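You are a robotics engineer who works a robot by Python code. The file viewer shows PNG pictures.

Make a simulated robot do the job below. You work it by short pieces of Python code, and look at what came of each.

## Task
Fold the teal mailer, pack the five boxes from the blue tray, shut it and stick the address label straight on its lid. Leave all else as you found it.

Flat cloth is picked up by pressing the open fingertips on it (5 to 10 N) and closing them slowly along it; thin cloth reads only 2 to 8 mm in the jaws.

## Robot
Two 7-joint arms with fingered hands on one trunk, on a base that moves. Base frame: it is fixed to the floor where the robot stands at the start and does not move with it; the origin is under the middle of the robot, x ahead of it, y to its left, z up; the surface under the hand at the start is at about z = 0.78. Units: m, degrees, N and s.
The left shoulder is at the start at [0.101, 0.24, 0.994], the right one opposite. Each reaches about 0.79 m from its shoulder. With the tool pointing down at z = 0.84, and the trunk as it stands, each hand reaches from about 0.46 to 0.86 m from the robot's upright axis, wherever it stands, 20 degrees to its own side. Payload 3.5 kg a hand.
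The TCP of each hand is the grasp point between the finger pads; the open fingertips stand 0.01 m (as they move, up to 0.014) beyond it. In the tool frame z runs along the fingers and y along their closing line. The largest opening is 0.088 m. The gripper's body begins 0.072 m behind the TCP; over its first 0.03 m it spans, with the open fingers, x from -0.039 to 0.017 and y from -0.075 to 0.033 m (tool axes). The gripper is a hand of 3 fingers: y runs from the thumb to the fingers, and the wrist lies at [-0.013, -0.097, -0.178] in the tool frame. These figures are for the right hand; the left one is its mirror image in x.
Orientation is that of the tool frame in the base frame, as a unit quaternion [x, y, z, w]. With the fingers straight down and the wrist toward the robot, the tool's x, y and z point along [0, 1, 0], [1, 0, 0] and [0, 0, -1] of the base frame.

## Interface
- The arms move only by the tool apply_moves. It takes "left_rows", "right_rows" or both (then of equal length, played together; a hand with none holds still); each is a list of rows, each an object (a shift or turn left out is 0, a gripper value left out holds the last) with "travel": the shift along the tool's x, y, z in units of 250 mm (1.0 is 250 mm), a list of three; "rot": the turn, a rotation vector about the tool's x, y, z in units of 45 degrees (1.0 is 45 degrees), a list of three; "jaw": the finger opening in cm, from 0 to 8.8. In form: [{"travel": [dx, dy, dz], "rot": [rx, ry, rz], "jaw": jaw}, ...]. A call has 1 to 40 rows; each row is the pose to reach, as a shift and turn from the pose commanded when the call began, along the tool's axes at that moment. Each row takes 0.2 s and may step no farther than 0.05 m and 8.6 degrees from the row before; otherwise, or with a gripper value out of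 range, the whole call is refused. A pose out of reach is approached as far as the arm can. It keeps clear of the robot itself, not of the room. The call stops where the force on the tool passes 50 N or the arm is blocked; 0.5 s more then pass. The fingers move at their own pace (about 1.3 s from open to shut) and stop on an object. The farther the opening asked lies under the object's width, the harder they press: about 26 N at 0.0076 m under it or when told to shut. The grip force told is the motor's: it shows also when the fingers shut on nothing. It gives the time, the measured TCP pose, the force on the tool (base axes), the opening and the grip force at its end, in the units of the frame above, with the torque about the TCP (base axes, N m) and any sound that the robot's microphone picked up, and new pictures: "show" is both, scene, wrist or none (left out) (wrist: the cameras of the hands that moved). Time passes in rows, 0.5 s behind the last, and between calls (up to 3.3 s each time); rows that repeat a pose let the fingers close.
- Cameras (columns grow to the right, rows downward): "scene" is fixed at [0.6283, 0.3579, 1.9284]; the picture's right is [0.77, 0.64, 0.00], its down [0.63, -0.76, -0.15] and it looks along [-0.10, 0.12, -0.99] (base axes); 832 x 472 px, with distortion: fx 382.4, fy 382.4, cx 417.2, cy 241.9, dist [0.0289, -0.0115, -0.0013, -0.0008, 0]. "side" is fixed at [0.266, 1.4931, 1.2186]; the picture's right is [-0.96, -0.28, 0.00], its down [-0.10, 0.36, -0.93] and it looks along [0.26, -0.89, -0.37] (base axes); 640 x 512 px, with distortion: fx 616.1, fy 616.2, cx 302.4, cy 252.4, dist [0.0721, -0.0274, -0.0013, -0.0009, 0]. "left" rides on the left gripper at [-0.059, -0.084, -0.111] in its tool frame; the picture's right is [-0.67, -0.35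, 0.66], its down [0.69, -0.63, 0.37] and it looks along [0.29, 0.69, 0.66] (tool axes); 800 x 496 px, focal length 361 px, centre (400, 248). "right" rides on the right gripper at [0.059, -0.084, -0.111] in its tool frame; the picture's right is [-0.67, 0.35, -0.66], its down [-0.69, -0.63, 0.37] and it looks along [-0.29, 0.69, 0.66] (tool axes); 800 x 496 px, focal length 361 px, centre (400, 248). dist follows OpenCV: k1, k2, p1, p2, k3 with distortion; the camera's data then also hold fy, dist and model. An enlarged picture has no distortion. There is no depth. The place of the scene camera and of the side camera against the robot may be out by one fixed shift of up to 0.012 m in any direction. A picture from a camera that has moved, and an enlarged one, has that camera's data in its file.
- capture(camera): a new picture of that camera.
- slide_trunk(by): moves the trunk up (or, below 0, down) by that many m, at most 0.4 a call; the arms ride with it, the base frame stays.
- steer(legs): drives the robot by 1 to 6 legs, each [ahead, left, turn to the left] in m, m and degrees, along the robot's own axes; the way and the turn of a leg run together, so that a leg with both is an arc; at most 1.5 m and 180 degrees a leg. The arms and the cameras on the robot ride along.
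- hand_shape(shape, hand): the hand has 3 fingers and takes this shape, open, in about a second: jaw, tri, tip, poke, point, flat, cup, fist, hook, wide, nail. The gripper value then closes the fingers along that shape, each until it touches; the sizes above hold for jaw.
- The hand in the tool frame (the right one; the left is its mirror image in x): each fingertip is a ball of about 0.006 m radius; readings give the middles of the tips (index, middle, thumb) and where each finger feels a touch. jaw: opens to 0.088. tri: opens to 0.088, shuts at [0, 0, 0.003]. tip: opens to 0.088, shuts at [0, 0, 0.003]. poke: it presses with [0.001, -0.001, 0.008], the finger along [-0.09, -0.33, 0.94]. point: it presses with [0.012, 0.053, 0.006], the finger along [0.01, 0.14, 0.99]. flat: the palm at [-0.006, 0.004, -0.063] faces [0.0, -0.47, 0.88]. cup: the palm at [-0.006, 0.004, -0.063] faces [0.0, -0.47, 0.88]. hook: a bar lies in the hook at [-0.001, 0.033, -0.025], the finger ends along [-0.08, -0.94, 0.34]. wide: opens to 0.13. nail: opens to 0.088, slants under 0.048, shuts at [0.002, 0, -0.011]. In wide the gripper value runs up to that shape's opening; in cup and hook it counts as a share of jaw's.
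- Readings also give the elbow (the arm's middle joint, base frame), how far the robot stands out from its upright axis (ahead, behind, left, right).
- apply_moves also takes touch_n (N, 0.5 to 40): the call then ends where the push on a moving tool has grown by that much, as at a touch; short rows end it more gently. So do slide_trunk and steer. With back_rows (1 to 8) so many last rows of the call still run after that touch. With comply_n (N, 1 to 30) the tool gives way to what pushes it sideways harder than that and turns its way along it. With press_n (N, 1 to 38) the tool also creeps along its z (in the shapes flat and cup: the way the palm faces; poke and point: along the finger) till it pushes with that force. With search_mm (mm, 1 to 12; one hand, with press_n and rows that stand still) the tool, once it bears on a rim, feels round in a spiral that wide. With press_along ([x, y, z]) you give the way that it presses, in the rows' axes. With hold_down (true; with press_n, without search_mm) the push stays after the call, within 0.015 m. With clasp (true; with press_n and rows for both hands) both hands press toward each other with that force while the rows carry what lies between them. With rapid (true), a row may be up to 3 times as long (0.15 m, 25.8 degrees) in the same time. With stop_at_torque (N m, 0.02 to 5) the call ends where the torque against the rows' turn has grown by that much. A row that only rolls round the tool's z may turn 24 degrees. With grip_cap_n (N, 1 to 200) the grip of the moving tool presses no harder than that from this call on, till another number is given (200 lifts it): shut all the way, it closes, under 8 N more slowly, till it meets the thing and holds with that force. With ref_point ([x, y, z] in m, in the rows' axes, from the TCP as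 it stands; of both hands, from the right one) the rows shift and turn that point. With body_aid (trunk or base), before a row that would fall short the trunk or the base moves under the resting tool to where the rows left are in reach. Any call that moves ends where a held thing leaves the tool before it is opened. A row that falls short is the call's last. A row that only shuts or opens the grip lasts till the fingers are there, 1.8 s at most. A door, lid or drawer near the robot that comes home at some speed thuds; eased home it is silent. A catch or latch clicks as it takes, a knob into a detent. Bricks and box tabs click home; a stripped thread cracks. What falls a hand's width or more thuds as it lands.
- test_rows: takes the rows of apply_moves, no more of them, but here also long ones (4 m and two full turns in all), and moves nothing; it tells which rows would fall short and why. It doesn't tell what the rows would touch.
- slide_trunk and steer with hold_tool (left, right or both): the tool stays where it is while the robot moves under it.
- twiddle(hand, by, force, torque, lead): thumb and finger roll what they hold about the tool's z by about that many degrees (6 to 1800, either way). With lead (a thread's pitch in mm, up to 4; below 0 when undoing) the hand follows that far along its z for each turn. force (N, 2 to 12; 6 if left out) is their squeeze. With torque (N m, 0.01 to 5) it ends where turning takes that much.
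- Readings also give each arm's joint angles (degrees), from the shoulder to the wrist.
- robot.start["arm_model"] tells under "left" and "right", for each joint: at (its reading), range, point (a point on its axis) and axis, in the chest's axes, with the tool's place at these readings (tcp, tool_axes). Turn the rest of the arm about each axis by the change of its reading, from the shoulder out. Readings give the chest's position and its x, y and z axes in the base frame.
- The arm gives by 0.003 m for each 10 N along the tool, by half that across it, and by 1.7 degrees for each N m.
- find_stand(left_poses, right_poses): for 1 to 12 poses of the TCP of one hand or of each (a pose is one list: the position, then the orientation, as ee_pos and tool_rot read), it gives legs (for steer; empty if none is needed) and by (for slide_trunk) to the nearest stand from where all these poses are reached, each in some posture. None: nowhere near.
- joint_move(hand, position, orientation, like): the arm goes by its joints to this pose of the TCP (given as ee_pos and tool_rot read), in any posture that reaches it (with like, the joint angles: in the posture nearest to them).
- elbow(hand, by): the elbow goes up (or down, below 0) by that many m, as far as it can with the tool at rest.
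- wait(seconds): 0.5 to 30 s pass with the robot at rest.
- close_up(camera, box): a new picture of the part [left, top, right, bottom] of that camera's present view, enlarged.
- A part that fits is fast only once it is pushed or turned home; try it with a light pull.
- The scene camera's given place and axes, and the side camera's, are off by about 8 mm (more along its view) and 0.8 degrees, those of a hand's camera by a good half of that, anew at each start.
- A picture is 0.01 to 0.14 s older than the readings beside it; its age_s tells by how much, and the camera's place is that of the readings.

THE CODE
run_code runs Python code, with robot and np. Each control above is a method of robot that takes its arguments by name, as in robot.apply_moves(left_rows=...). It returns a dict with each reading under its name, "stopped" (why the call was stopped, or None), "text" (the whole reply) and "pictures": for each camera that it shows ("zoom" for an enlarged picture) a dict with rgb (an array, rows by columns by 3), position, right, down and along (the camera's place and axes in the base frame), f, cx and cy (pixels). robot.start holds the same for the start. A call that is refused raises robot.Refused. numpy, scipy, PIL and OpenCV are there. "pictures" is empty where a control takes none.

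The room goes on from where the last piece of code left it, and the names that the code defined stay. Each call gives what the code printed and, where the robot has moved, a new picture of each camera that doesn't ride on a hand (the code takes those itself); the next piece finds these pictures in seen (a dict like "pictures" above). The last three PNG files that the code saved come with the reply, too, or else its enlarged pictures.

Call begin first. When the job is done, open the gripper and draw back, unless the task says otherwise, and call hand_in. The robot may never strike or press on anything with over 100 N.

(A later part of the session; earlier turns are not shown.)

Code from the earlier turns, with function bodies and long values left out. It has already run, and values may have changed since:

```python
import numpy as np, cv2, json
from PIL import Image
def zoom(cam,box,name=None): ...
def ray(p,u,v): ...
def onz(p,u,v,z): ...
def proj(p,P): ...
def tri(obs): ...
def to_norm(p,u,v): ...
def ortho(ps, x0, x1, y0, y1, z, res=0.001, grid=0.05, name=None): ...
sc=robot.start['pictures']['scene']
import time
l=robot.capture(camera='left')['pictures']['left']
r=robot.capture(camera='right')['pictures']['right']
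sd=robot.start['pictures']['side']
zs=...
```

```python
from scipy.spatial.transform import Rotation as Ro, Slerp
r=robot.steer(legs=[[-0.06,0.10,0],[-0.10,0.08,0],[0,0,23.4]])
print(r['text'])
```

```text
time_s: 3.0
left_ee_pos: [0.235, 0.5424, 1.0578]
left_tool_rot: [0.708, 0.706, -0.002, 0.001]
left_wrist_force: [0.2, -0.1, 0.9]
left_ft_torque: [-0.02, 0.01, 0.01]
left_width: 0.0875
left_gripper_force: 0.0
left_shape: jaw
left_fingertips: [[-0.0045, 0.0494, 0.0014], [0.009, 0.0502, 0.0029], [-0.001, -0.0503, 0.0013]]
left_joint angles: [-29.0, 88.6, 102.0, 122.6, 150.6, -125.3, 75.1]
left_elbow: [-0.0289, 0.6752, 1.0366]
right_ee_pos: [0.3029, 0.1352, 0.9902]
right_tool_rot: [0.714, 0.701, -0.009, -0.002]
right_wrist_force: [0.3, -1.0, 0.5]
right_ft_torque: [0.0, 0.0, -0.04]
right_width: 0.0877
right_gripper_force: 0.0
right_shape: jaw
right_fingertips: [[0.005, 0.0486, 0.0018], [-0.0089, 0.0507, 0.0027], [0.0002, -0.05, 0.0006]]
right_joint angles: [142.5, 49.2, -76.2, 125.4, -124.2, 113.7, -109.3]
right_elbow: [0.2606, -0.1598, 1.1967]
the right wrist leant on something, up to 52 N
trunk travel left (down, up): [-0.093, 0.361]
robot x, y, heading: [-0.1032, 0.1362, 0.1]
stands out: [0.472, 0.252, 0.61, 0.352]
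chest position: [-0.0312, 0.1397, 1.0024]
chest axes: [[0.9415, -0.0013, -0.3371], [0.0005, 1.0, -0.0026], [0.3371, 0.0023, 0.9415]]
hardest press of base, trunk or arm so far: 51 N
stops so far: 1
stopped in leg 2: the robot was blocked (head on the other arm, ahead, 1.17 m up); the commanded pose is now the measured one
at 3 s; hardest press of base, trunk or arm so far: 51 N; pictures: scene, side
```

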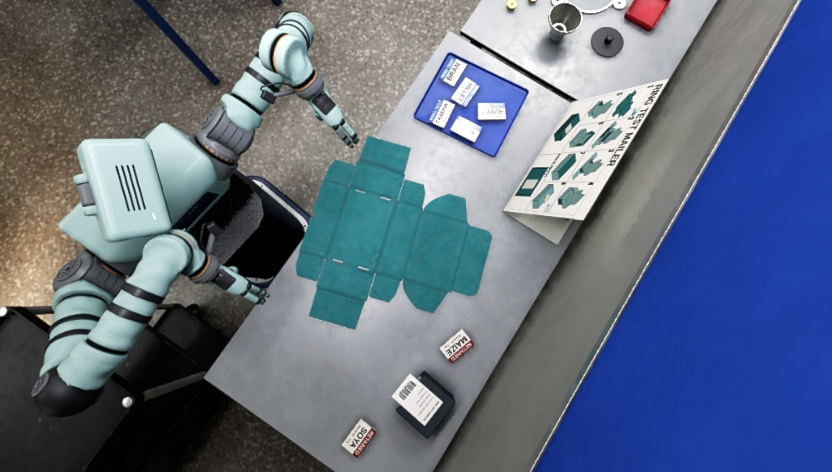

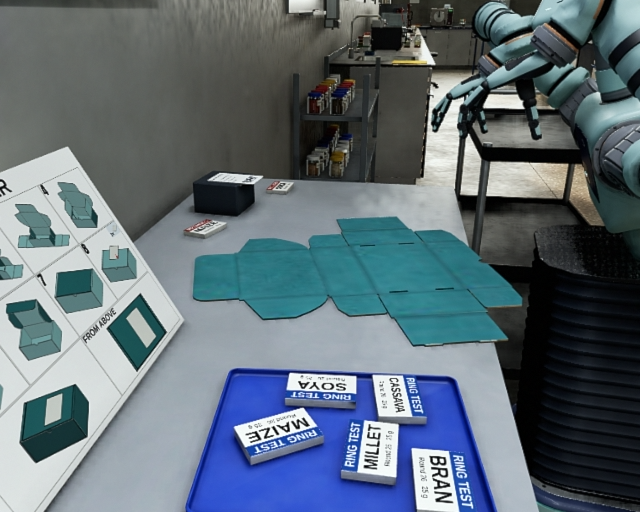

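```python
S={'last':r}
AM=robot.start['arm_model']
def upd(r):
    S['last']=r; return r
def pose(h,r=None):
    r=r or S['last']; return np.array(r[h+'_ee_pos'],float),Ro.from_quat(r[h+'_tool_rot'])
def chest(r=None):
    r=r or S['last']; return np.array(r['chest position']),np.array(r['chest axes']).T
def fk_c(h,q):
    m=AM[h]; R=np.eye(3); t=np.zeros(3); pts=[]; axs=[]
    for i in range(7):
        p=np.array(m['point'][i]); a=np.array(m['axis'][i]); a=a/np.linalg.norm(a)
        pts.append(R@p+t); axs.append(R@a)
        Ri=Ro.from_rotvec(a*np.radians(q[i]-m['at'][i])).as_matrix()
        t=R@(p-Ri@p)+t; R=R@Ri
    return R@np.array(m['tcp'])+t, R@np.array(m['tool_axes']).T, np.array(pts), np.array(axs)
def fk(h,q,ch=None):
    c,C=ch or chest(); p,R,pts,axs=fk_c(h,q)
    return c+C@p, C@R, c+pts@C.T
for h in ('left','right'):
    p,R,pts=fk(h,r[h+'_joint angles']); print(h,p.round(4),r[h+'_ee_pos'],Ro.from_matrix(R).as_quat().round(3)); print(pts.round(3))
print([a for a in dir(robot) if not a.startswith('_')])
print({k:v for k,v in r.items() if k not in('text','pictures')})
t=robot.test_rows(right_rows=[{'travel':[-0.6,0.4,0]}]); print(t['text'])
```

```text
left [0.232  0.5425 1.0625] [0.235, 0.5424, 1.0578] [0.708 0.706 0.001 0.001]
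[[ 0.003  0.311  0.99 ]
 [-0.005  0.378  0.996]
 [-0.018  0.467  1.001]
 [-0.031  0.676  1.038]
 [ 0.026  0.654  1.113]
 [ 0.135  0.556  1.24 ]
 [ 0.168  0.555  1.196]]
right [0.2999 0.1335 0.9954] [0.3029, 0.1352, 0.9902] [ 0.714  0.7   -0.008 -0.001]
[[ 0.003 -0.035  0.991]
 [ 0.026 -0.092  1.019]
 [ 0.094 -0.119  1.071]
 [ 0.259 -0.157  1.2  ]
 [ 0.256 -0.061  1.204]
 [ 0.205  0.124  1.174]
 [ 0.238  0.123  1.13 ]]
['Refused', 'start']
{'stopped': 'stopped in leg 2: the robot was blocked (head on the other arm, ahead, 1.17 m up); the commanded pose is now the measured one', 'time_s': 3.0, 'left_ee_pos': [0.235, 0.5424, 1.0578], 'left_tool_rot': [0.708, 0.706, -0.002, 0.001], 'left_wrist_force': [0.2, -0.1, 0.9], 'left_ft_torque': [-0.02, 0.01, 0.01], 'left_width': 0.0875, 'left_gripper_force': 0.0, 'left_shape': 'jaw', 'left_fingertips': [[-0.0045, 0.0494, 0.0014], [0.009, 0.0502, 0.0029], [-0.001, -0.0503, 0.0013]], 'left_joint angles': [-29.0, 88.6, 102.0, 122.6, 150.6, -125.3, 75.1], 'left_elbow': [-0.0289, 0.6752, 1.0366], 'right_ee_pos': [0.3029, 0.1352, 0.9902], 'right_tool_rot': [0.714, 0.701, -0.009, -0.002], 'right_wrist_force': [0.3, -1.0, 0.5], 'right_ft_torque': [0.0, 0.0, -0.04], 'right_width': 0.0877, 'right_gripper_force': 0.0, 'right_shape': 'jaw', 'right_fingertips': [[0.005, 0.0486, 0.0018], [-0.0089, 0.0507, 0.0027], [0.0002, -0.05, 0.0006]], 'right_joint angles': [142.5, 49.2, -76.2, 125.4, -124.2, 113.7, -109.3], 'right_elbow': [0.2606, -0.1598, 1.1967], 'the right wrist leant on something, up to 52 N': '', 'trunk travel left (down, up)': [-0.093, 0.361], 'robot x, y, heading': [-0.1032, 0.1362, 0.1], 'stands out': [0.472, 0.252, 0.61, 0.352], 'chest position': [-0.0312, 0.1397, 1.0024], 'chest axes': [[0.9415, -0.0013, -0.3371], [0.0005, 1.0, -0.0026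], [0.3371, 0.0023, 0.9415]], 'hardest press of base, trunk or arm so far': '51 N', 'stops so far': 1, 'stopped in leg 2': 'the robot was blocked (head on the other arm, ahead, 1.17 m up); the commanded pose is now the measured one'}
every row is in reach
right fingertips at the last pose, as now bent (base frame): [[0.45, -0.016, 0.989], [0.451, -0.03, 0.988], [0.351, -0.019, 0.992]]
at 3 s; hardest press of base, trunk or arm so far: 51 N; pictures: scene, side
```

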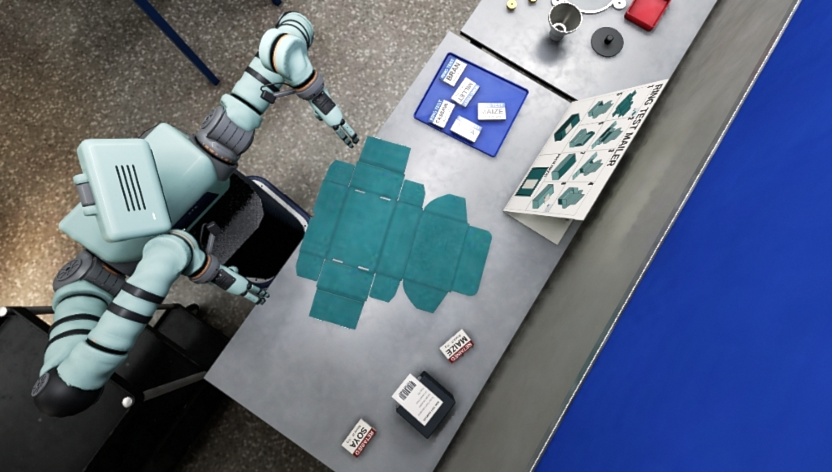

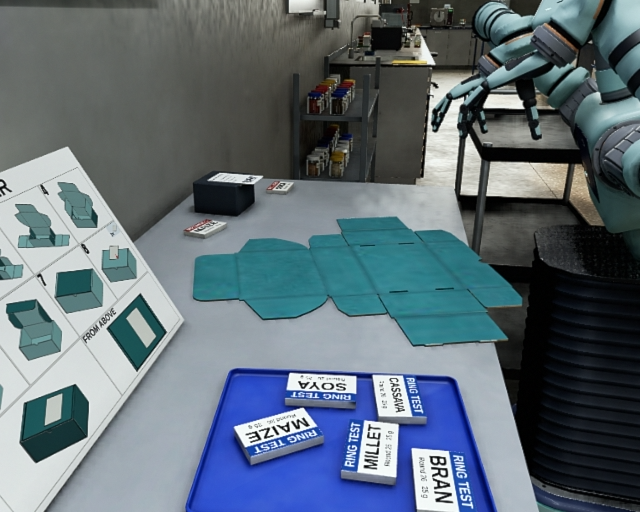

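```python
CMD={}
def sync(r=None):
    for h in ('left','right'): CMD[h]=pose(h,r)
sync()
def brief(r,hands=('left','right')):
    s=''
    for h in hands:
        p,R=pose(h,r)
        s+=f"{h}: p={p.round(4).tolist()} F={r[h+'_wrist_force']} w={r[h+'_width']} g={r[h+'_gripper_force']} q={r[h+'_joint angles']}\n"
    known=('time_s','left_ee','left_tool','left_wrist','left_ft','left_width','left_grip','left_shape','left_fingertips','left_joint','left_elbow','right_ee','right_tool','right_wrist','right_ft','right_width','right_grip','right_shape','right_fingertips','right_joint','right_elbow','trunk travel','robot x','stands out','chest ','hardest press','stops so far')
    for l in r['text'].split('\n'):
        if not l.startswith(known): s+='  > '+l+'\n'
    print(s,end='')
def interp(p0,R0,wps,dp,da):
    out=[];p,R=p0,R0
    for w in wps:
        p1=np.array(w[0],float) if w[0] is not None else p; R1=w[1] if w[1] is not None else R; j=w[2] if len(w)>2 else None
        rv=(R.inv()*R1).as_rotvec()
        n=max(1,int(np.ceil(max(np.linalg.norm(p1-p)/dp,np.degrees(np.linalg.norm(rv))/da)-1e-9)))
        for i in range(1,n+1):
            out.append((p+(p1-p)*i/n,R*Ro.from_rotvec(rv*i/n),j))
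        p,R=p1,R1
    return out
def torows(h,ps,base=None):
    p0,R0=base or CMD[h]; rows=[]
    for p,R,j in ps:
        d={'travel':(R0.inv().apply(p-p0)/0.25).tolist(),'rot':(np.degrees((R0.inv()*R).as_rotvec())/45).tolist()}
        if j is not None: d['jaw']=float(j)
        rows.append(d)
    return rows
def resample(ps,n,base):
    if len(ps)==n: return ps
    allp=[(base[0],base[1],None)]+ps; out=[]
    for i in range(1,n+1):
        s=i*len(ps)/n; k=min(int(np.ceil(s-1e-9)),len(ps)); f=s-(k-1)
        a,b=allp[k-1],allp[k]
        out.append((a[0]+(b[0]-a[0])*f,a[1]*Ro.from_rotvec((a[1].inv()*b[1]).as_rotvec()*f),b[2]))
    return out
def move(left=None,right=None,dp=0.03,da=7,quiet=False,test=False,**kw):
    P={}
    for h,w in (('left',left),('right',right)):
        if w is None: continue
        if isinstance(w,tuple): w=[w]
        P[h]=interp(*CMD[h],w,dp,da)
    n=max(len(v) for v in P.values())
    for h in P: P[h]=resample(P[h],n,CMD[h])
    if test:
        a={}
        for h in P:
            ps=P[h] if n<=40 else resample(P[h],40,CMD[h]); a[h+'_rows']=torows(h,ps)
        t=robot.test_rows(**a); print(t['text']); return t
    for i in range(0,n,40):
        a={h+'_rows':torows(h,P[h][i:i+40]) for h in P}
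        r=upd(robot.apply_moves(**a,**kw))
        if r['stopped']:
            for h in P: CMD[h]=pose(h,r)
            break
        for h in P:
            q=P[h][i:i+40][-1]; CMD[h]=(q[0],q[1])
            pm,Rm=pose(h,r)
            if np.linalg.norm(pm-q[0])>0.006 or np.degrees((Rm.inv()*q[1]).magnitude())>3:
                print('!! off',h,(pm-q[0]).round(4),np.degrees((Rm.inv()*q[1]).magnitude()).round(1))
            if 'press_n' in kw or 'comply_n' in kw: CMD[h]=(pm,Rm)
    if not quiet: brief(r,tuple(P))
    return r
DOWN=Ro.from_matrix(np.array([[0,1,0],[1,0,0],[0,0,-1]]).T)
p,R=pose('right'); pl,Rl=pose('left')
r=move(right=(p+[0.12,-0.14,0],DOWN),left=(pl+[0.15,-0.06,-0.04],DOWN))
r=upd(robot.slide_trunk(by=0.15)); sync(); print(r['text'])
```

```text
left: p=[0.3858, 0.4814, 1.0189] F=[-0.1, 0.1, -0.6] w=0.0875 g=0.1 q=[-28.9, 110.8, 78.8, 112.8, 123.7, -93.7, 67.7]
right: p=[0.4241, -0.0073, 0.9913] F=[-0.1, -0.4, 0.3] w=0.0877 g=0.0 q=[131.9, 75.6, -81.4, 120.4, -125.1, 97.9, -134.4]
  > left joints allow a turn about the tool's z of: [60.0, -90.0]
  > right joints allow a turn about the tool's z of: [310.0, -30.0]
time_s: 7.9
left_ee_pos: [0.3875, 0.4803, 1.1687]
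left_tool_rot: [0.708, 0.706, 0.002, -0.002]
left_wrist_force: [0.0, 0.0, 0.7]
left_ft_torque: [0.0, -0.04, -0.03]
left_width: 0.0875
left_gripper_force: 0.1
left_shape: jaw
left_fingertips: [[-0.0045, 0.0494, 0.0014], [0.009, 0.0502, 0.0029], [-0.001, -0.0503, 0.0013]]
left_joint angles: [-13.3, 132.1, 28.8, 102.8, 126.6, -59.9, 48.4]
left_elbow: [0.0179, 0.5951, 1.3615]
right_ee_pos: [0.4256, -0.0076, 1.1398]
right_tool_rot: [0.707, 0.707, -0.001, 0.003]
right_wrist_force: [0.1, 0.1, 0.3]
right_ft_torque: [-0.04, 0.04, 0.0]
right_width: 0.0877
right_gripper_force: 0.0
right_shape: jaw
right_fingertips: [[0.005, 0.0486, 0.0018], [-0.0089, 0.0507, 0.0027], [0.0002, -0.05, 0.0006]]
right_joint angles: [114.1, 66.1, -84.3, 107.8, -125.8, 88.2, -136.1]
right_elbow: [0.1768, -0.2657, 1.3131]
trunk travel left (down, up): [-0.243, 0.211]
robot x, y, heading: [-0.103, 0.1361, 0.1]
stands out: [0.594, 0.252, 0.535, 0.471]
chest position: [-0.0959, 0.1381, 1.1676]
chest axes: [[0.9926, -0.0007, -0.1214], [0.0007, 1.0, -0.0005], [0.1214, 0.0004, 0.9926]]
hardest press of base, trunk or arm so far: 51 N
stops so far: 1
at 8 s; hardest press of base, trunk or arm so far: 51 N; pictures: scene, side
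```

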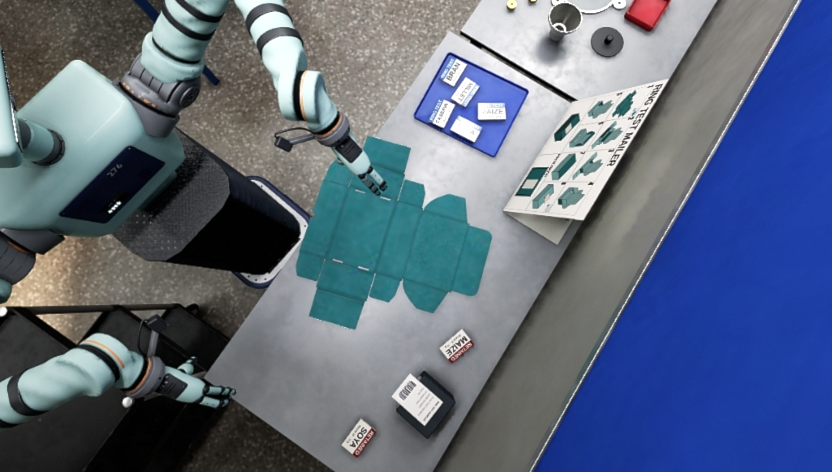

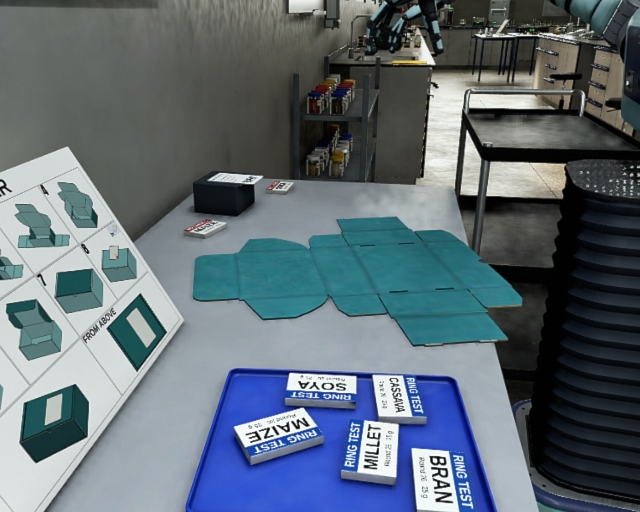

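```python
def steer(legs,**kw):
    r=upd(robot.steer(legs=legs,**kw)); sync(); print(r['robot x, y, heading'],r['stopped']); return r
def goto(x,y,hd,**kw):
    x0,y0,h0=S['last']['robot x, y, heading']; a=np.radians(h0)
    d=np.array([x-x0,y-y0]); legs=[]
    if np.linalg.norm(d)>0.003: legs.append([d@[np.cos(a),np.sin(a)],d@[-np.sin(a),np.cos(a)],0])
    if abs(hd-h0)>0.3: legs.append([0,0,hd-h0])
    return steer([[float(v) for v in l] for l in legs],**kw)
r=goto(-0.12,0.205,23.5); brief(r); print(r['stands out'])
```

```text
[-0.1178, 0.2064, 23.3] None
left: p=[0.1921, 0.7164, 1.1711] F=[0.9, -0.1, -0.9] w=0.0875 g=0.0 q=[-13.0, 131.9, 28.9, 102.9, 126.6, -60.1, 48.6]
right: p=[0.4234, 0.2825, 1.1414] F=[0.4, -0.3, 0.2] w=0.0877 g=0.0 q=[114.2, 66.2, -84.2, 108.0, -125.8, 88.4, -136.1]
[0.593, 0.258, 0.535, 0.472]
at 10 s; hardest press of base, trunk or arm so far: 51 N; pictures: scene, side
```

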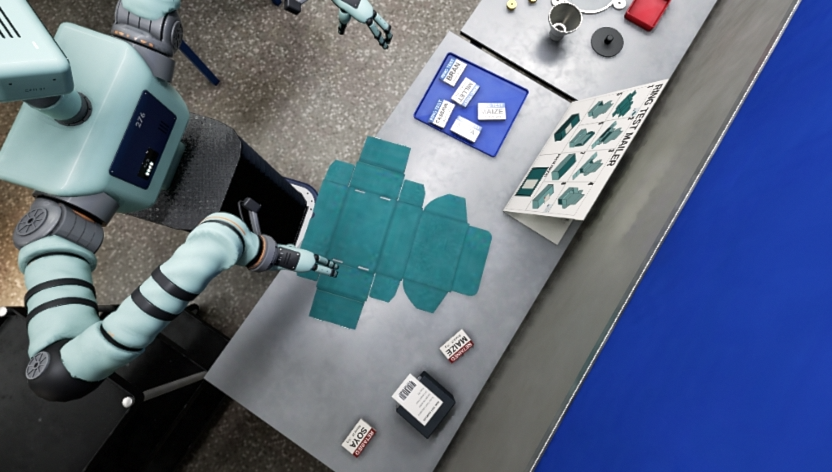

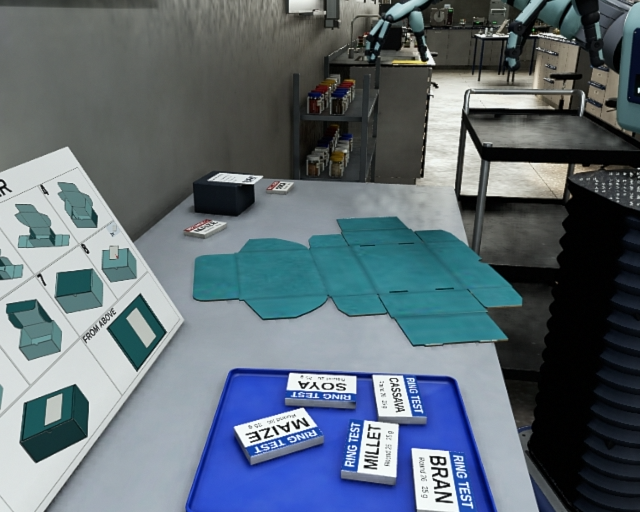

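```python
from scipy.optimize import least_squares
BOX={'o':np.array([0.362,0.414,0.775]),'hd':23.5}
def RB(): return Ro.from_euler('z',BOX['hd'],degrees=True)
def W(u,v,w): return BOX['o']+RB().apply([u,v,w])
def toB(p): return RB().inv().apply(np.array(p)-BOX['o'])
def ori(yaw=0,tilt=0,side=0,roll=0):
    return RB()*Ro.from_euler('z',yaw,degrees=True)*Ro.from_euler('y',-tilt,degrees=True)*Ro.from_euler('x',side,degrees=True)*DOWN*Ro.from_euler('z',roll,degrees=True)
def ik(h,p,R,q0,ch=None,it=60):
    c,C=ch or chest(); pt=C.T@(p-c); Rt=C.T@R.as_matrix(); q=np.array(q0,float)
    rg=np.array(AM[h]['range']); lo,hi=rg[:,0]+3,rg[:,1]-3
    for i in range(it):
        pc,Rc,pts,axs=fk_c(h,q)
        e=np.r_[pt-pc,0.2*Ro.from_matrix(Rt@Rc.T).as_rotvec()]
        if np.linalg.norm(e)<3e-4: return q,0
        J=np.vstack([np.cross(axs,pc-pts).T,0.2*axs.T])
        act=np.ones(7,bool)
        for _ in range(3):
            Ja=J*act; dq=np.degrees(Ja.T@np.linalg.solve(Ja@Ja.T+1e-4*np.eye(6),e))
            bad=((q<=lo+1e-6)&(dq<0))|((q>=hi-1e-6)&(dq>0))
            if not bad.any(): break
            act&=~bad
        m=np.abs(dq).max()
        if m>20: dq*=20/m
        q=np.clip(q+dq,lo,hi)
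    return q,np.linalg.norm(e)
def sols(h,p,R,n=40,ch=None,seed=0):
    rg=np.array(AM[h]['range']); rs=np.random.RandomState(seed); out=[]
    for i in range(n):
        q,e=ik(h,p,R,rs.uniform(rg[:,0],rg[:,1]),ch)
        if e==0:
            mg=np.minimum(q-rg[:,0],rg[:,1]-q).min(); out.append((mg,q))
    out.sort(key=lambda a:-a[0]); res=[]
    for mg,q in out:
        if all(np.abs(q-q2).max()>35 for _,q2 in res): res.append((mg,q))
    return res
def showsols(h,p,R,n=40,ch=None):
    for mg,q in sols(h,p,R,n,ch):
        print('  ',int(mg),q.round().astype(int).tolist(),'elbow',toB(fk(h,q,ch)[2][3]).round(2))
t0=time.time()
for h,s in (('left',1),('right',-1)):
    for nm,R in (('down',ori(0,0)),('yaw in 60',ori(-s*60,0)),('tilt45',ori(0,45))):
        print(h,nm); showsols(h,W(0,s*0.06,0.05),R)
print(time.time()-t0)
```

```text
left down
   48 [48, 25, -49, 96, 46, -99, 91] elbow [-0.25  0.31  0.19]
   25 [103, 31, -121, 96, 60, -57, 133] elbow [-0.16  0.26  0.44]
   14 [29, -8, -12, 95, 15, -99, 50] elbow [-0.34  0.18  0.12]
   7 [93, 35, -108, 96, -156, 67, -91] elbow [-0.16  0.3   0.4 ]
   5 [29, -12, -9, 95, 132, 98, 166] elbow [-0.35  0.16  0.12]
   3 [44, 21, -43, 96, 160, 101, -156] elbow [-0.26  0.3   0.18]
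left yaw in 60
   55 [49, 33, -44, 87, 80, -70, 6] elbow [-0.25  0.35  0.22]
   49 [83, 45, -97, 87, 92, -28, 9] elbow [-0.18  0.35  0.37]
   18 [103, 36, -128, 87, -28, 3, 135] elbow [-0.16  0.29  0.44]
   14 [105, 35, -132, 87, 28, 4, 81] elbow [-0.16  0.28  0.45]
   14 [105, 34, -133, 87, -141, -4, -105] elbow [-0.16  0.28  0.45]
   9 [38, -14, 14, 86, 51, -112, -18] elbow [-0.31  0.15  0.15]
   5 [39, -17, 18, 86, 153, 113, 85] elbow [-0.31  0.14  0.15]
   3 [103, 36, -129, 87, 160, -3, -50] elbow [-0.16  0.29  0.44]
left tilt45
   45 [38, 28, -67, 98, 111, 84, -111] elbow [-0.3   0.33  0.16]
   45 [42, 29, -72, 98, -16, -88, 123] elbow [-0.28  0.34  0.17]
   40 [70, 30, -106, 98, 123, 111, -92] elbow [-0.19  0.31  0.28]
   32 [16, 9, -38, 97, -44, -54, 85] elbow [-0.41  0.27  0.1 ]
   26 [12, 4, -32, 97, 108, 47, -127] elbow [-0.43  0.24  0.09]
   3 [93, 16, -134, 98, 43, -117, -169] elbow [-0.16  0.21  0.36]
   3 [2, -20, -12, 96, -51, -19, 41] elbow [-0.48  0.13  0.11]
right down
   47 [48, 25, -49, 96, 46, -99, 91] elbow [-0.25 -0.31  0.19]
   27 [101, 31, -120, 96, 60, -58, 132] elbow [-0.16 -0.27  0.43]
   14 [30, -8, -13, 94, 15, -99, 51] elbow [-0.34 -0.18  0.12]
   6 [91, 35, -107, 96, -157, 68, -93] elbow [-0.16 -0.3   0.39]
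   5 [29, -12, -9, 94, 132, 97, 166] elbow [-0.35 -0.16  0.12]
   3 [44, 21, -43, 95, 160, 101, -156] elbow [-0.27 -0.3   0.17]
right yaw in 60
   55 [50, 32, -44, 86, 80, -70, 5] elbow [-0.25 -0.35  0.22]
   49 [83, 44, -97, 87, 92, -28, 9] elbow [-0.18 -0.35  0.37]
   18 [103, 36, -129, 87, -29, 4, 135] elbow [-0.16 -0.29  0.44]
   14 [105, 34, -133, 87, 31, 4, 79] elbow [-0.16 -0.28  0.45]
   13 [105, 34, -133, 87, -141, -4, -105] elbow [-0.16 -0.28  0.45]
   9 [38, -14, 13, 86, 51, -112, -18] elbow [-0.31 -0.15  0.15]
   5 [39, -17, 18, 86, 153, 113, 85] elbow [-0.31 -0.14  0.15]
   3 [103, 36, -129, 87, 160, -4, -49] elbow [-0.16 -0.29  0.44]
right tilt45
   45 [38, 28, -67, 98, 111, 84, -111] elbow [-0.3  -0.33  0.16]
   45 [42, 29, -72, 98, -16, -88, 123] elbow [-0.28 -0.34  0.17]
   40 [71, 30, -106, 98, 123, 111, -92] elbow [-0.19 -0.31  0.28]
   34 [18, 11, -40, 97, -42, -57, 88] elbow [-0.4  -0.27  0.1 ]
   26 [12, 3, -32, 97, 108, 46, -127] elbow [-0.43 -0.24  0.09]
   3 [93, 16, -134, 97, 43, -117, -169] elbow [-0.16 -0.21  0.36]
   3 [2, -20, -12, 96, -51, -19, 41] elbow [-0.48 -0.13  0.11]
9.703303337097168
at 10 s; hardest press of base, trunk or arm so far: 51 N; pictures: none, as the robot has not moved
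```

```python
QN=[50,30,-50,90,60,-85,50]
def jmove(h,p,R,like=None):
    q,e=ik(h,p,R,like if like is not None else QN)
    print(h,'target q',q.round(),e)
    r=upd(robot.joint_move(hand=h,position=[float(v) for v in p],orientation=[float(v) for v in R.as_quat()],like=[float(v) for v in q])); sync(); CMD[h]=(np.array(p),R) if not r['stopped'] else CMD[h]; brief(r,(h,)); return r
r=jmove('right',W(0.02,-0.25,0.27),ori(25,10))
r=jmove('left',W(0.02,0.25,0.27),ori(-25,10))
```

```text
right target q [ 48.  65. -22. 109.  89. -81.  42.] 0
right: p=[0.4809, 0.1923, 1.0442] F=[0.4, 0.5, -0.1] w=0.0878 g=0.1 q=[48.7, 66.7, -23.1, 110.3, 88.7, -78.9, 42.7]
left target q [ 48.  65. -21. 110.  89. -81.  42.] 0
left: p=[0.2806, 0.6514, 1.0451] F=[0.4, -0.5, 0.6] w=0.0875 g=0.0 q=[48.0, 66.7, -22.3, 110.8, 88.8, -79.1, 43.2]
at 18 s; hardest press of base, trunk or arm so far: 51 N; pictures: scene, side
```

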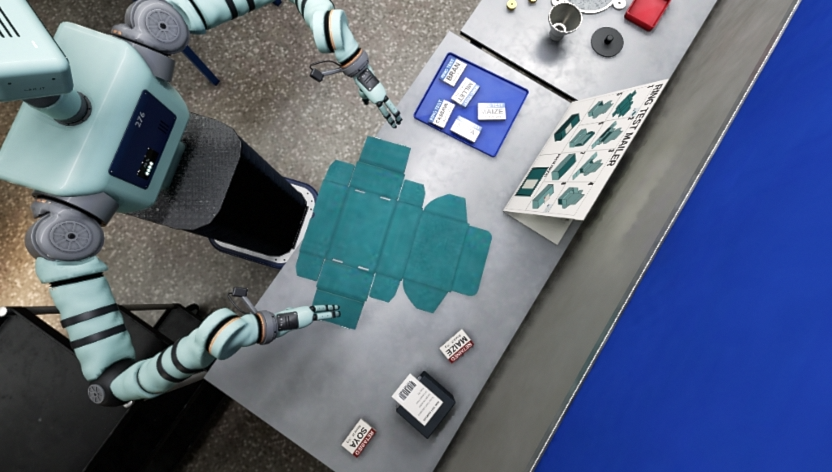

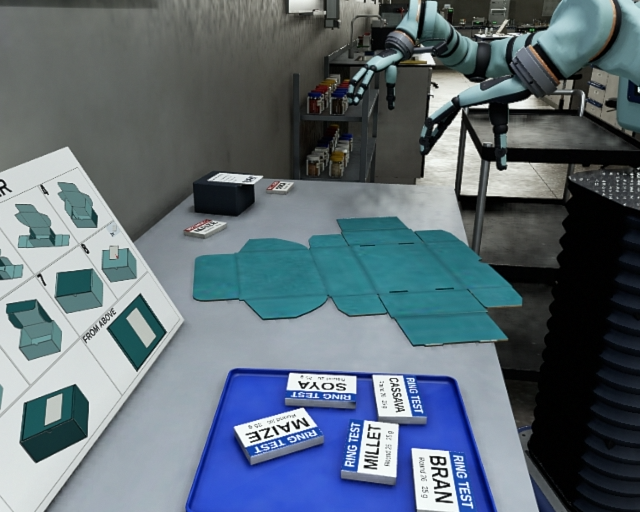

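```python
def shape(h,s):
    r=upd(robot.hand_shape(shape=s,hand=h)); return r
def jaw(h,j,n=1,**kw):
    r=upd(robot.apply_moves(**{h+'_rows':[{'jaw':float(j)}]*n},**kw)); return r
def zoomat(cam,P,half,name=None):
    p=robot.start['pictures'][cam] if cam in('scene','side') else robot.capture(camera=cam)['pictures'][cam]
    u,v=proj(p,P)[0]; d=(np.array(P)-p['position'])@p['along']; s=half*p['f']/d
    H,Wd=p['rgb'].shape[:2]; sx=s*Wd/H
    u=np.clip(u,sx,Wd-sx) if 2*sx<Wd else Wd/2; v=np.clip(v,s,H-s) if 2*s<H else H/2
    return zoom(cam,[int(max(0,u-sx)),int(max(0,v-s)),int(min(Wd,u+sx)),int(min(H,v+s))],name)
def tips(h,r=None):
    r=r or S['last']; p,R=pose(h,r); return p+R.apply(np.array(r[h+'_fingertips']))
def mark(p,P,col=(255,0,0),rad=3):
    im=np.ascontiguousarray(p['rgb'].copy())
    for u,v in proj(p,P): cv2.circle(im,(int(round(u)),int(round(v))),rad,col,1)
    return im
def save(im,name): Image.fromarray(im).save(name)
r=move(left=(W(0.05,0.22,0.12),ori(-7,0)))
ims=[]
for s,j in (('jaw',8.8),('jaw',0),('nail',4.5),('nail',2.0),('nail',0),('poke',None),('point',None),('flat',None),('hook',None),('tip',0),('wide',None),('fist',None)):
    if S['last']['left_shape']!=s: r=shape('left',s)
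    if j is not None: r=jaw('left',j,2)
    print(s,j,r['left_width'],r['left_fingertips'])
    p,R=pose('left'); z=zoomat('side',p+R.apply([0,-0.01,-0.05]),0.085)
    im=mark(z,tips('left')); cv2.putText(im,f'{s} {j}',(10,30),0,1,(255,255,0),2); ims.append(im)
for i,n in enumerate('abc'):
    save(np.vstack([np.hstack(ims[4*i:4*i+2]),np.hstack(ims[4*i+2:4*i+4])]),n+'.png')
```

```text
left: p=[0.3198, 0.6357, 0.8959] F=[-0.1, -0.3, -0.9] w=0.0875 g=0.1 q=[48.3, 49.8, -37.8, 98.5, 65.4, -84.0, 64.2]
  > left joints allow a turn about the tool's z of: [120.0, -70.0]
jaw 8.8 0.0875 [[-0.0045, 0.0494, 0.0014], [0.009, 0.0502, 0.0029], [-0.001, -0.0503, 0.0013]]
jaw 0 0.0 [[-0.0039, 0.0001, 0.0034], [0.0092, -0.0005, 0.002], [0.0024, -0.0001, 0.0008]]
nail 4.5 0.0439 [[-0.0012, 0.0292, -0.0103], [0.0087, -0.0029, -0.0404], [0.0, -0.0282, -0.0106]]
nail 2.0 0.0201 [[-0.002, 0.0165, -0.0112], [0.0079, -0.0027, -0.0396], [-0.0014, -0.0175, -0.0118]]
nail 0 0.0 [[-0.0034, 0.0019, -0.0109], [0.0076, -0.0028, -0.041], [-0.0013, -0.0057, -0.0119]]
poke None 0.0 [[-0.0003, 0.0061, 0.0044], [0.0064, -0.0027, -0.0365], [-0.0099, 0.0019, -0.0326]]
point None 0.0 [[-0.0126, 0.0564, -0.002], [0.0076, -0.007, -0.0427], [-0.0156, 0.0291, -0.0231]]
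flat None 0.0805 [[-0.0101, 0.0781, -0.0179], [0.0093, 0.0821, -0.009], [-0.036, 0.0464, -0.0395]]
hook None 0.0399 [[-0.0072, 0.028, -0.0134], [0.0091, 0.0329, -0.0077], [-0.0413, 0.0419, -0.0347]]
tip 0 0.0396 [[-0.0005, 0.039, 0.005], [0.0081, -0.0033, -0.0398], [-0.0002, -0.0018, 0.0023]]
wide None 0.1258 [[-0.0048, 0.0699, -0.0123], [0.0099, 0.0653, -0.0079], [0.0008, -0.067, -0.0093]]
fist None 0.0002 [[-0.0053, -0.0041, -0.0447], [0.0088, -0.0057, -0.0461], [-0.0245, 0.0252, -0.0166]]
at 43 s; hardest press of base, trunk or arm so far: 51 N; pictures: scene, side, a.png, b.png, c.png
```

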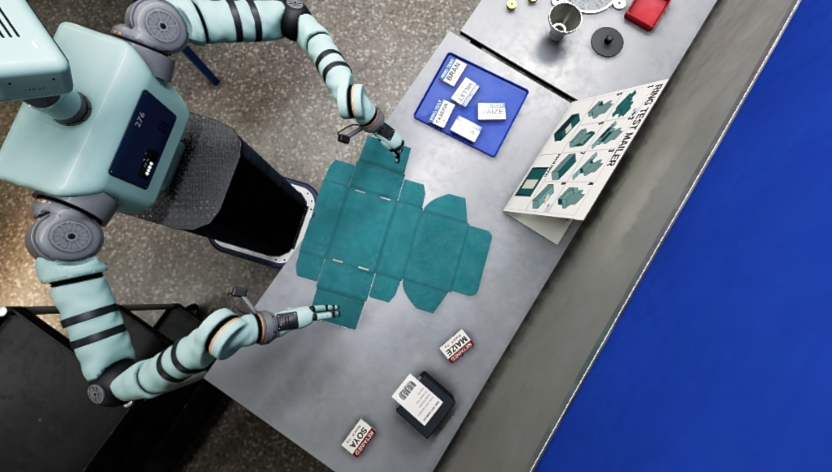

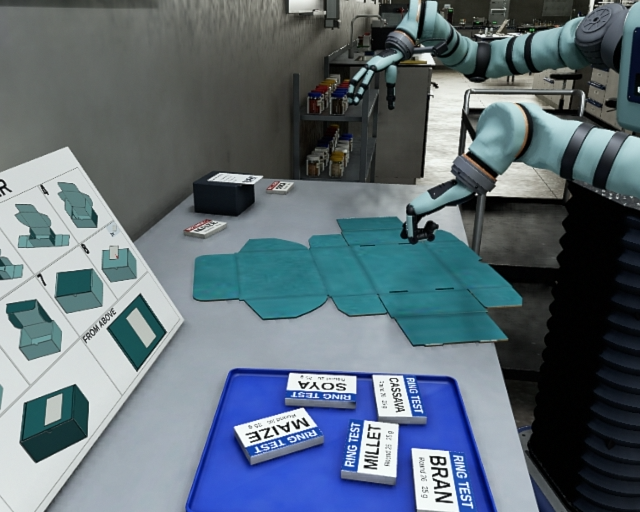

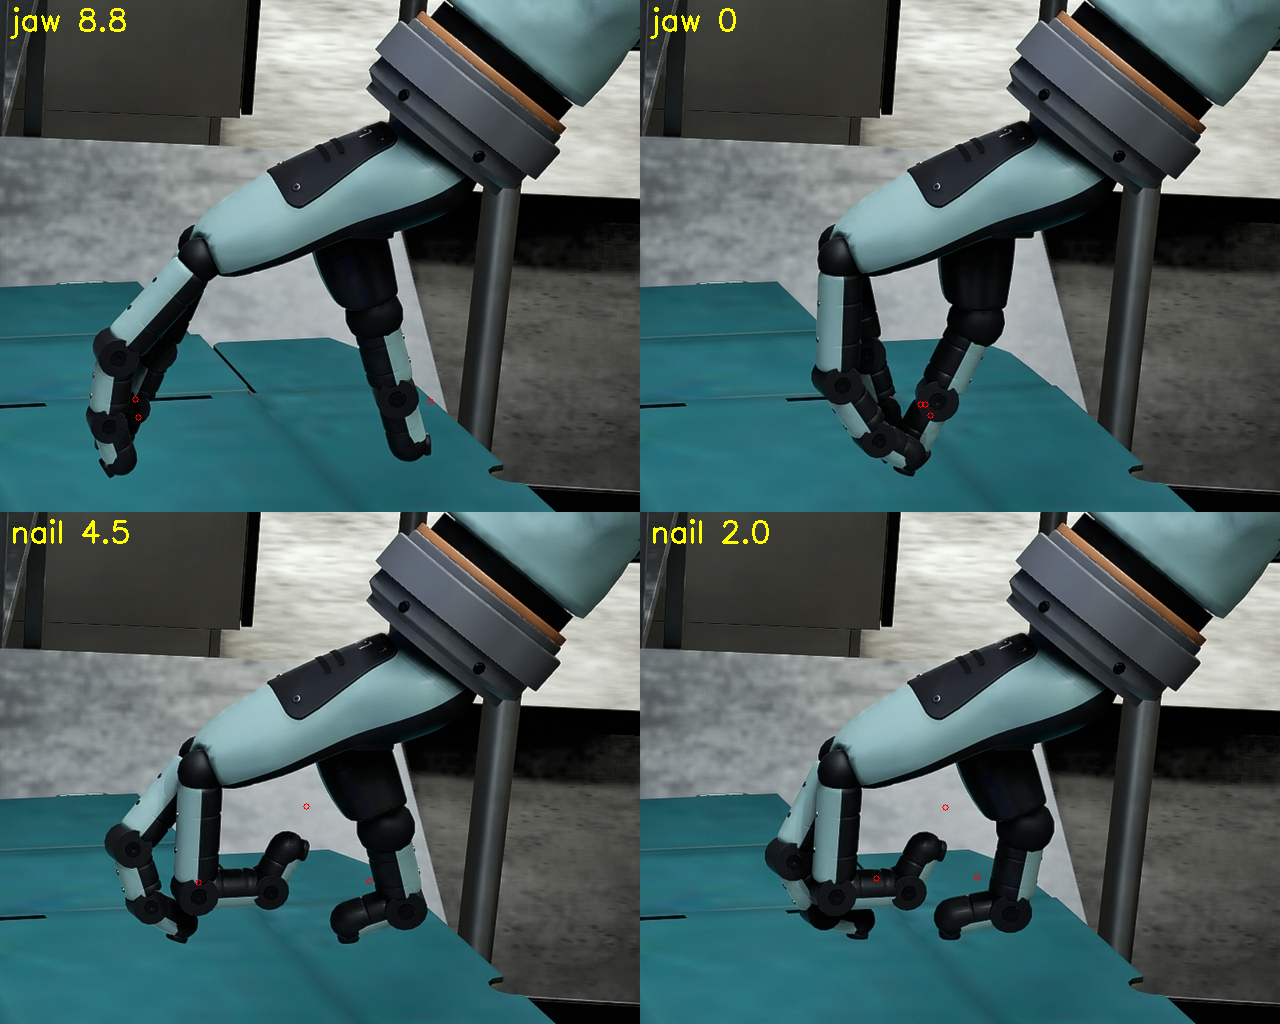

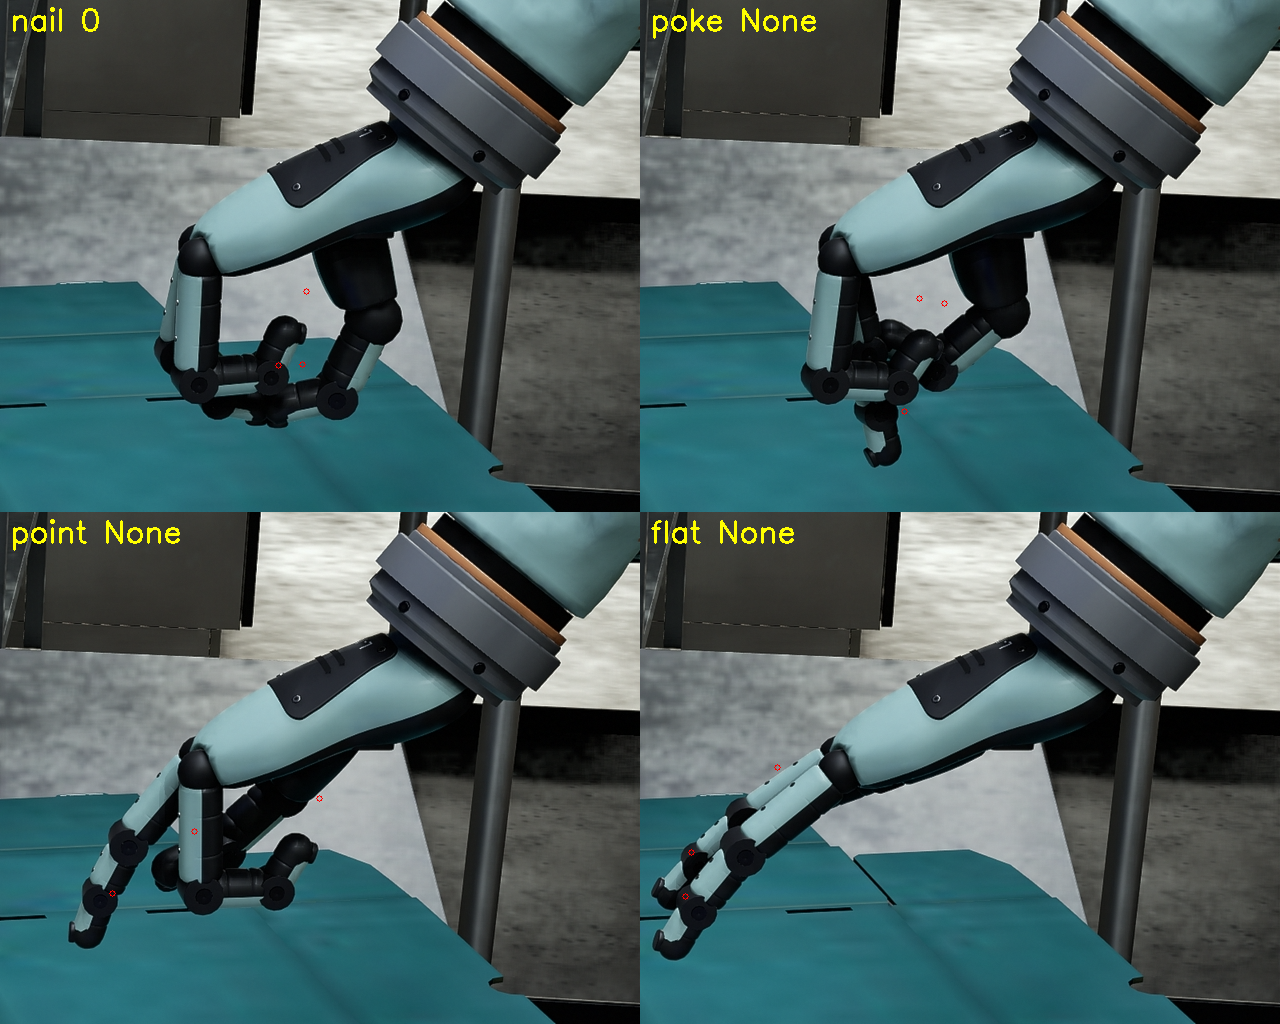

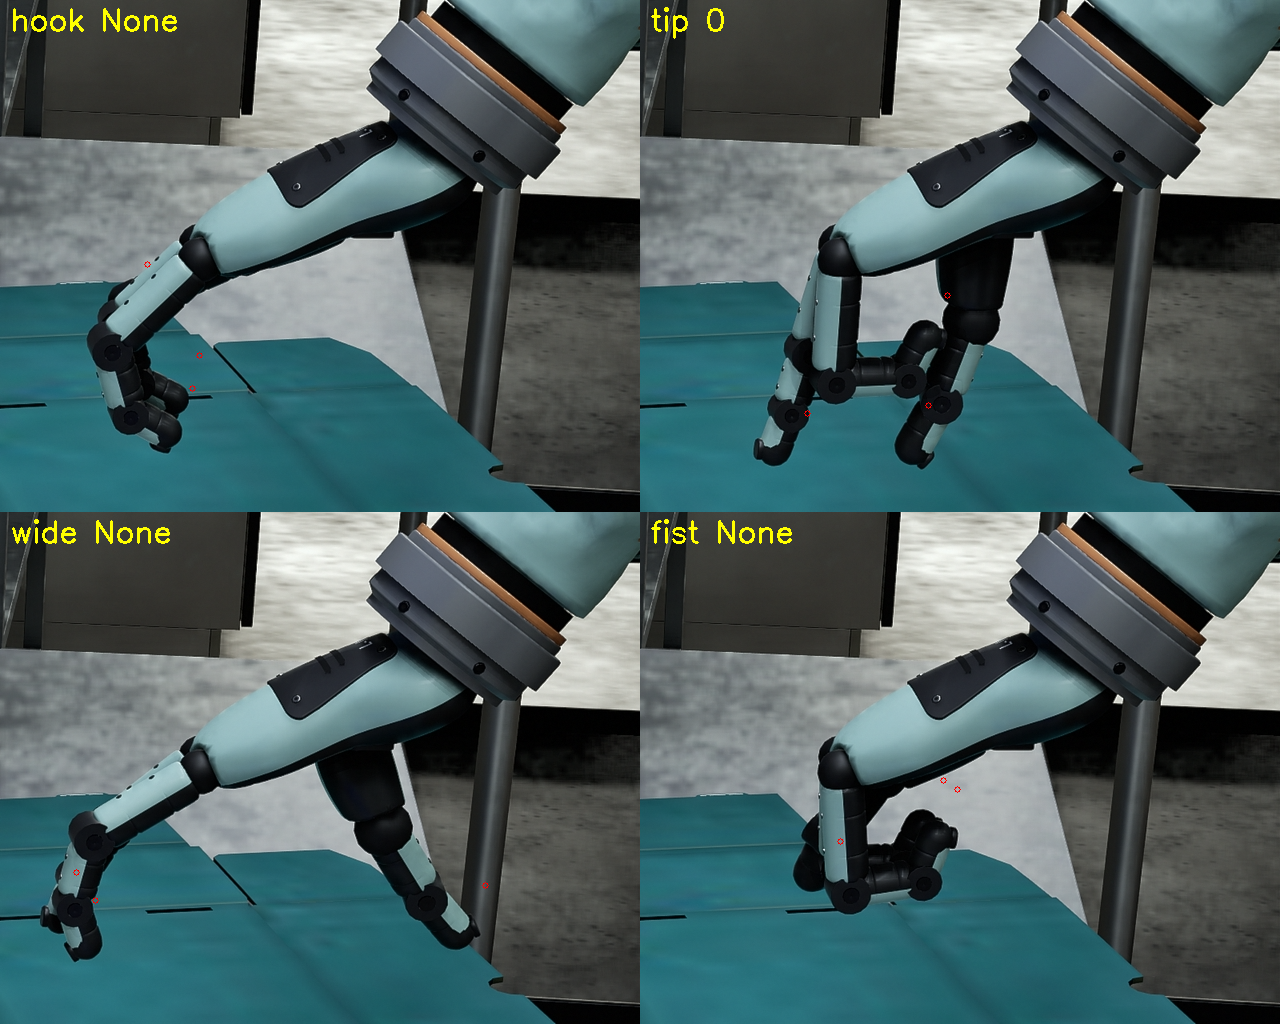

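```python
shape('left','point'); r=shape('right','point'); r=upd(robot.wait(seconds=1.0))
print(r['left_fingertips'],r['right_fingertips'])
def tipoff(h,i=0): return np.array(S['last'][h+'_fingertips'][i])
def attip(h,P,R,off=None): return (np.array(P)-R.apply(tipoff(h) if off is None else off),R)
CAL=[]
for pl,pr in [((0.0,0.2,0.06),(0.0,-0.2,0.06)),((0.25,0.2,0.06),(0.25,-0.15,0.06)),((0.22,0.15,0.24),(0.22,-0.2,0.18)),((-0.02,0.15,0.2),(0.03,-0.2,0.26))]:
    r=move(left=attip('left',W(*pl),ori(-10,25)),right=attip('right',W(*pr),ori(10,25)),quiet=True)
    r=upd(robot.wait(seconds=0.6))
    for h in ('left','right'):
        T=tips(h)[0]
        for cam in ('scene','side'):
            CAL.append((cam,T,zoomat(cam,T,0.1 if cam=='scene' else 0.07)))
def montage(items,n=4,sz=150,sc=2):
    tiles=[]
    for k,(p,T) in enumerate(items):
        u,v=proj(p,T)[0]; u=int(round(u)); v=int(round(v))
        pad=cv2.copyMakeBorder(p['rgb'],sz,sz,sz,sz,cv2.BORDER_CONSTANT)
        t=pad[v+sz-sz//2:v+sz+sz//2,u+sz-sz//2:u+sz+sz//2]
        t=(255*(t/255.)**0.6).astype(np.uint8)
        t=cv2.resize(t,None,fx=sc,fy=sc,interpolation=cv2.INTER_CUBIC); t=np.ascontiguousarray(t)
        cv2.drawMarker(t,(sz*sc//2,sz*sc//2),(255,0,0),cv2.MARKER_CROSS,10,1); cv2.putText(t,str(k),(4,16),0,0.6,(255,255,0),2)
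        tiles.append(t)
    while len(tiles)%n: tiles.append(np.zeros_like(tiles[0]))
    return np.vstack([np.hstack(tiles[i:i+n]) for i in range(0,len(tiles),n)])
save(montage([(p,T) for c,T,p in CAL if c=='scene'],sz=100,sc=3),'a.png')
save(montage([(p,T) for c,T,p in CAL if c=='side'],sz=200,sc=2,n=3),'b.png')
```

```text
[[-0.0119, 0.0531, 0.0003], [0.0088, -0.0059, -0.0477], [-0.0149, 0.0259, -0.0228]] [[0.0101, 0.0534, -0.0004], [-0.0081, -0.006, -0.0474], [0.0143, 0.0258, -0.0217]]
at 61 s; hardest press of base, trunk or arm so far: 51 N; pictures: scene, side, a.png, b.png
```

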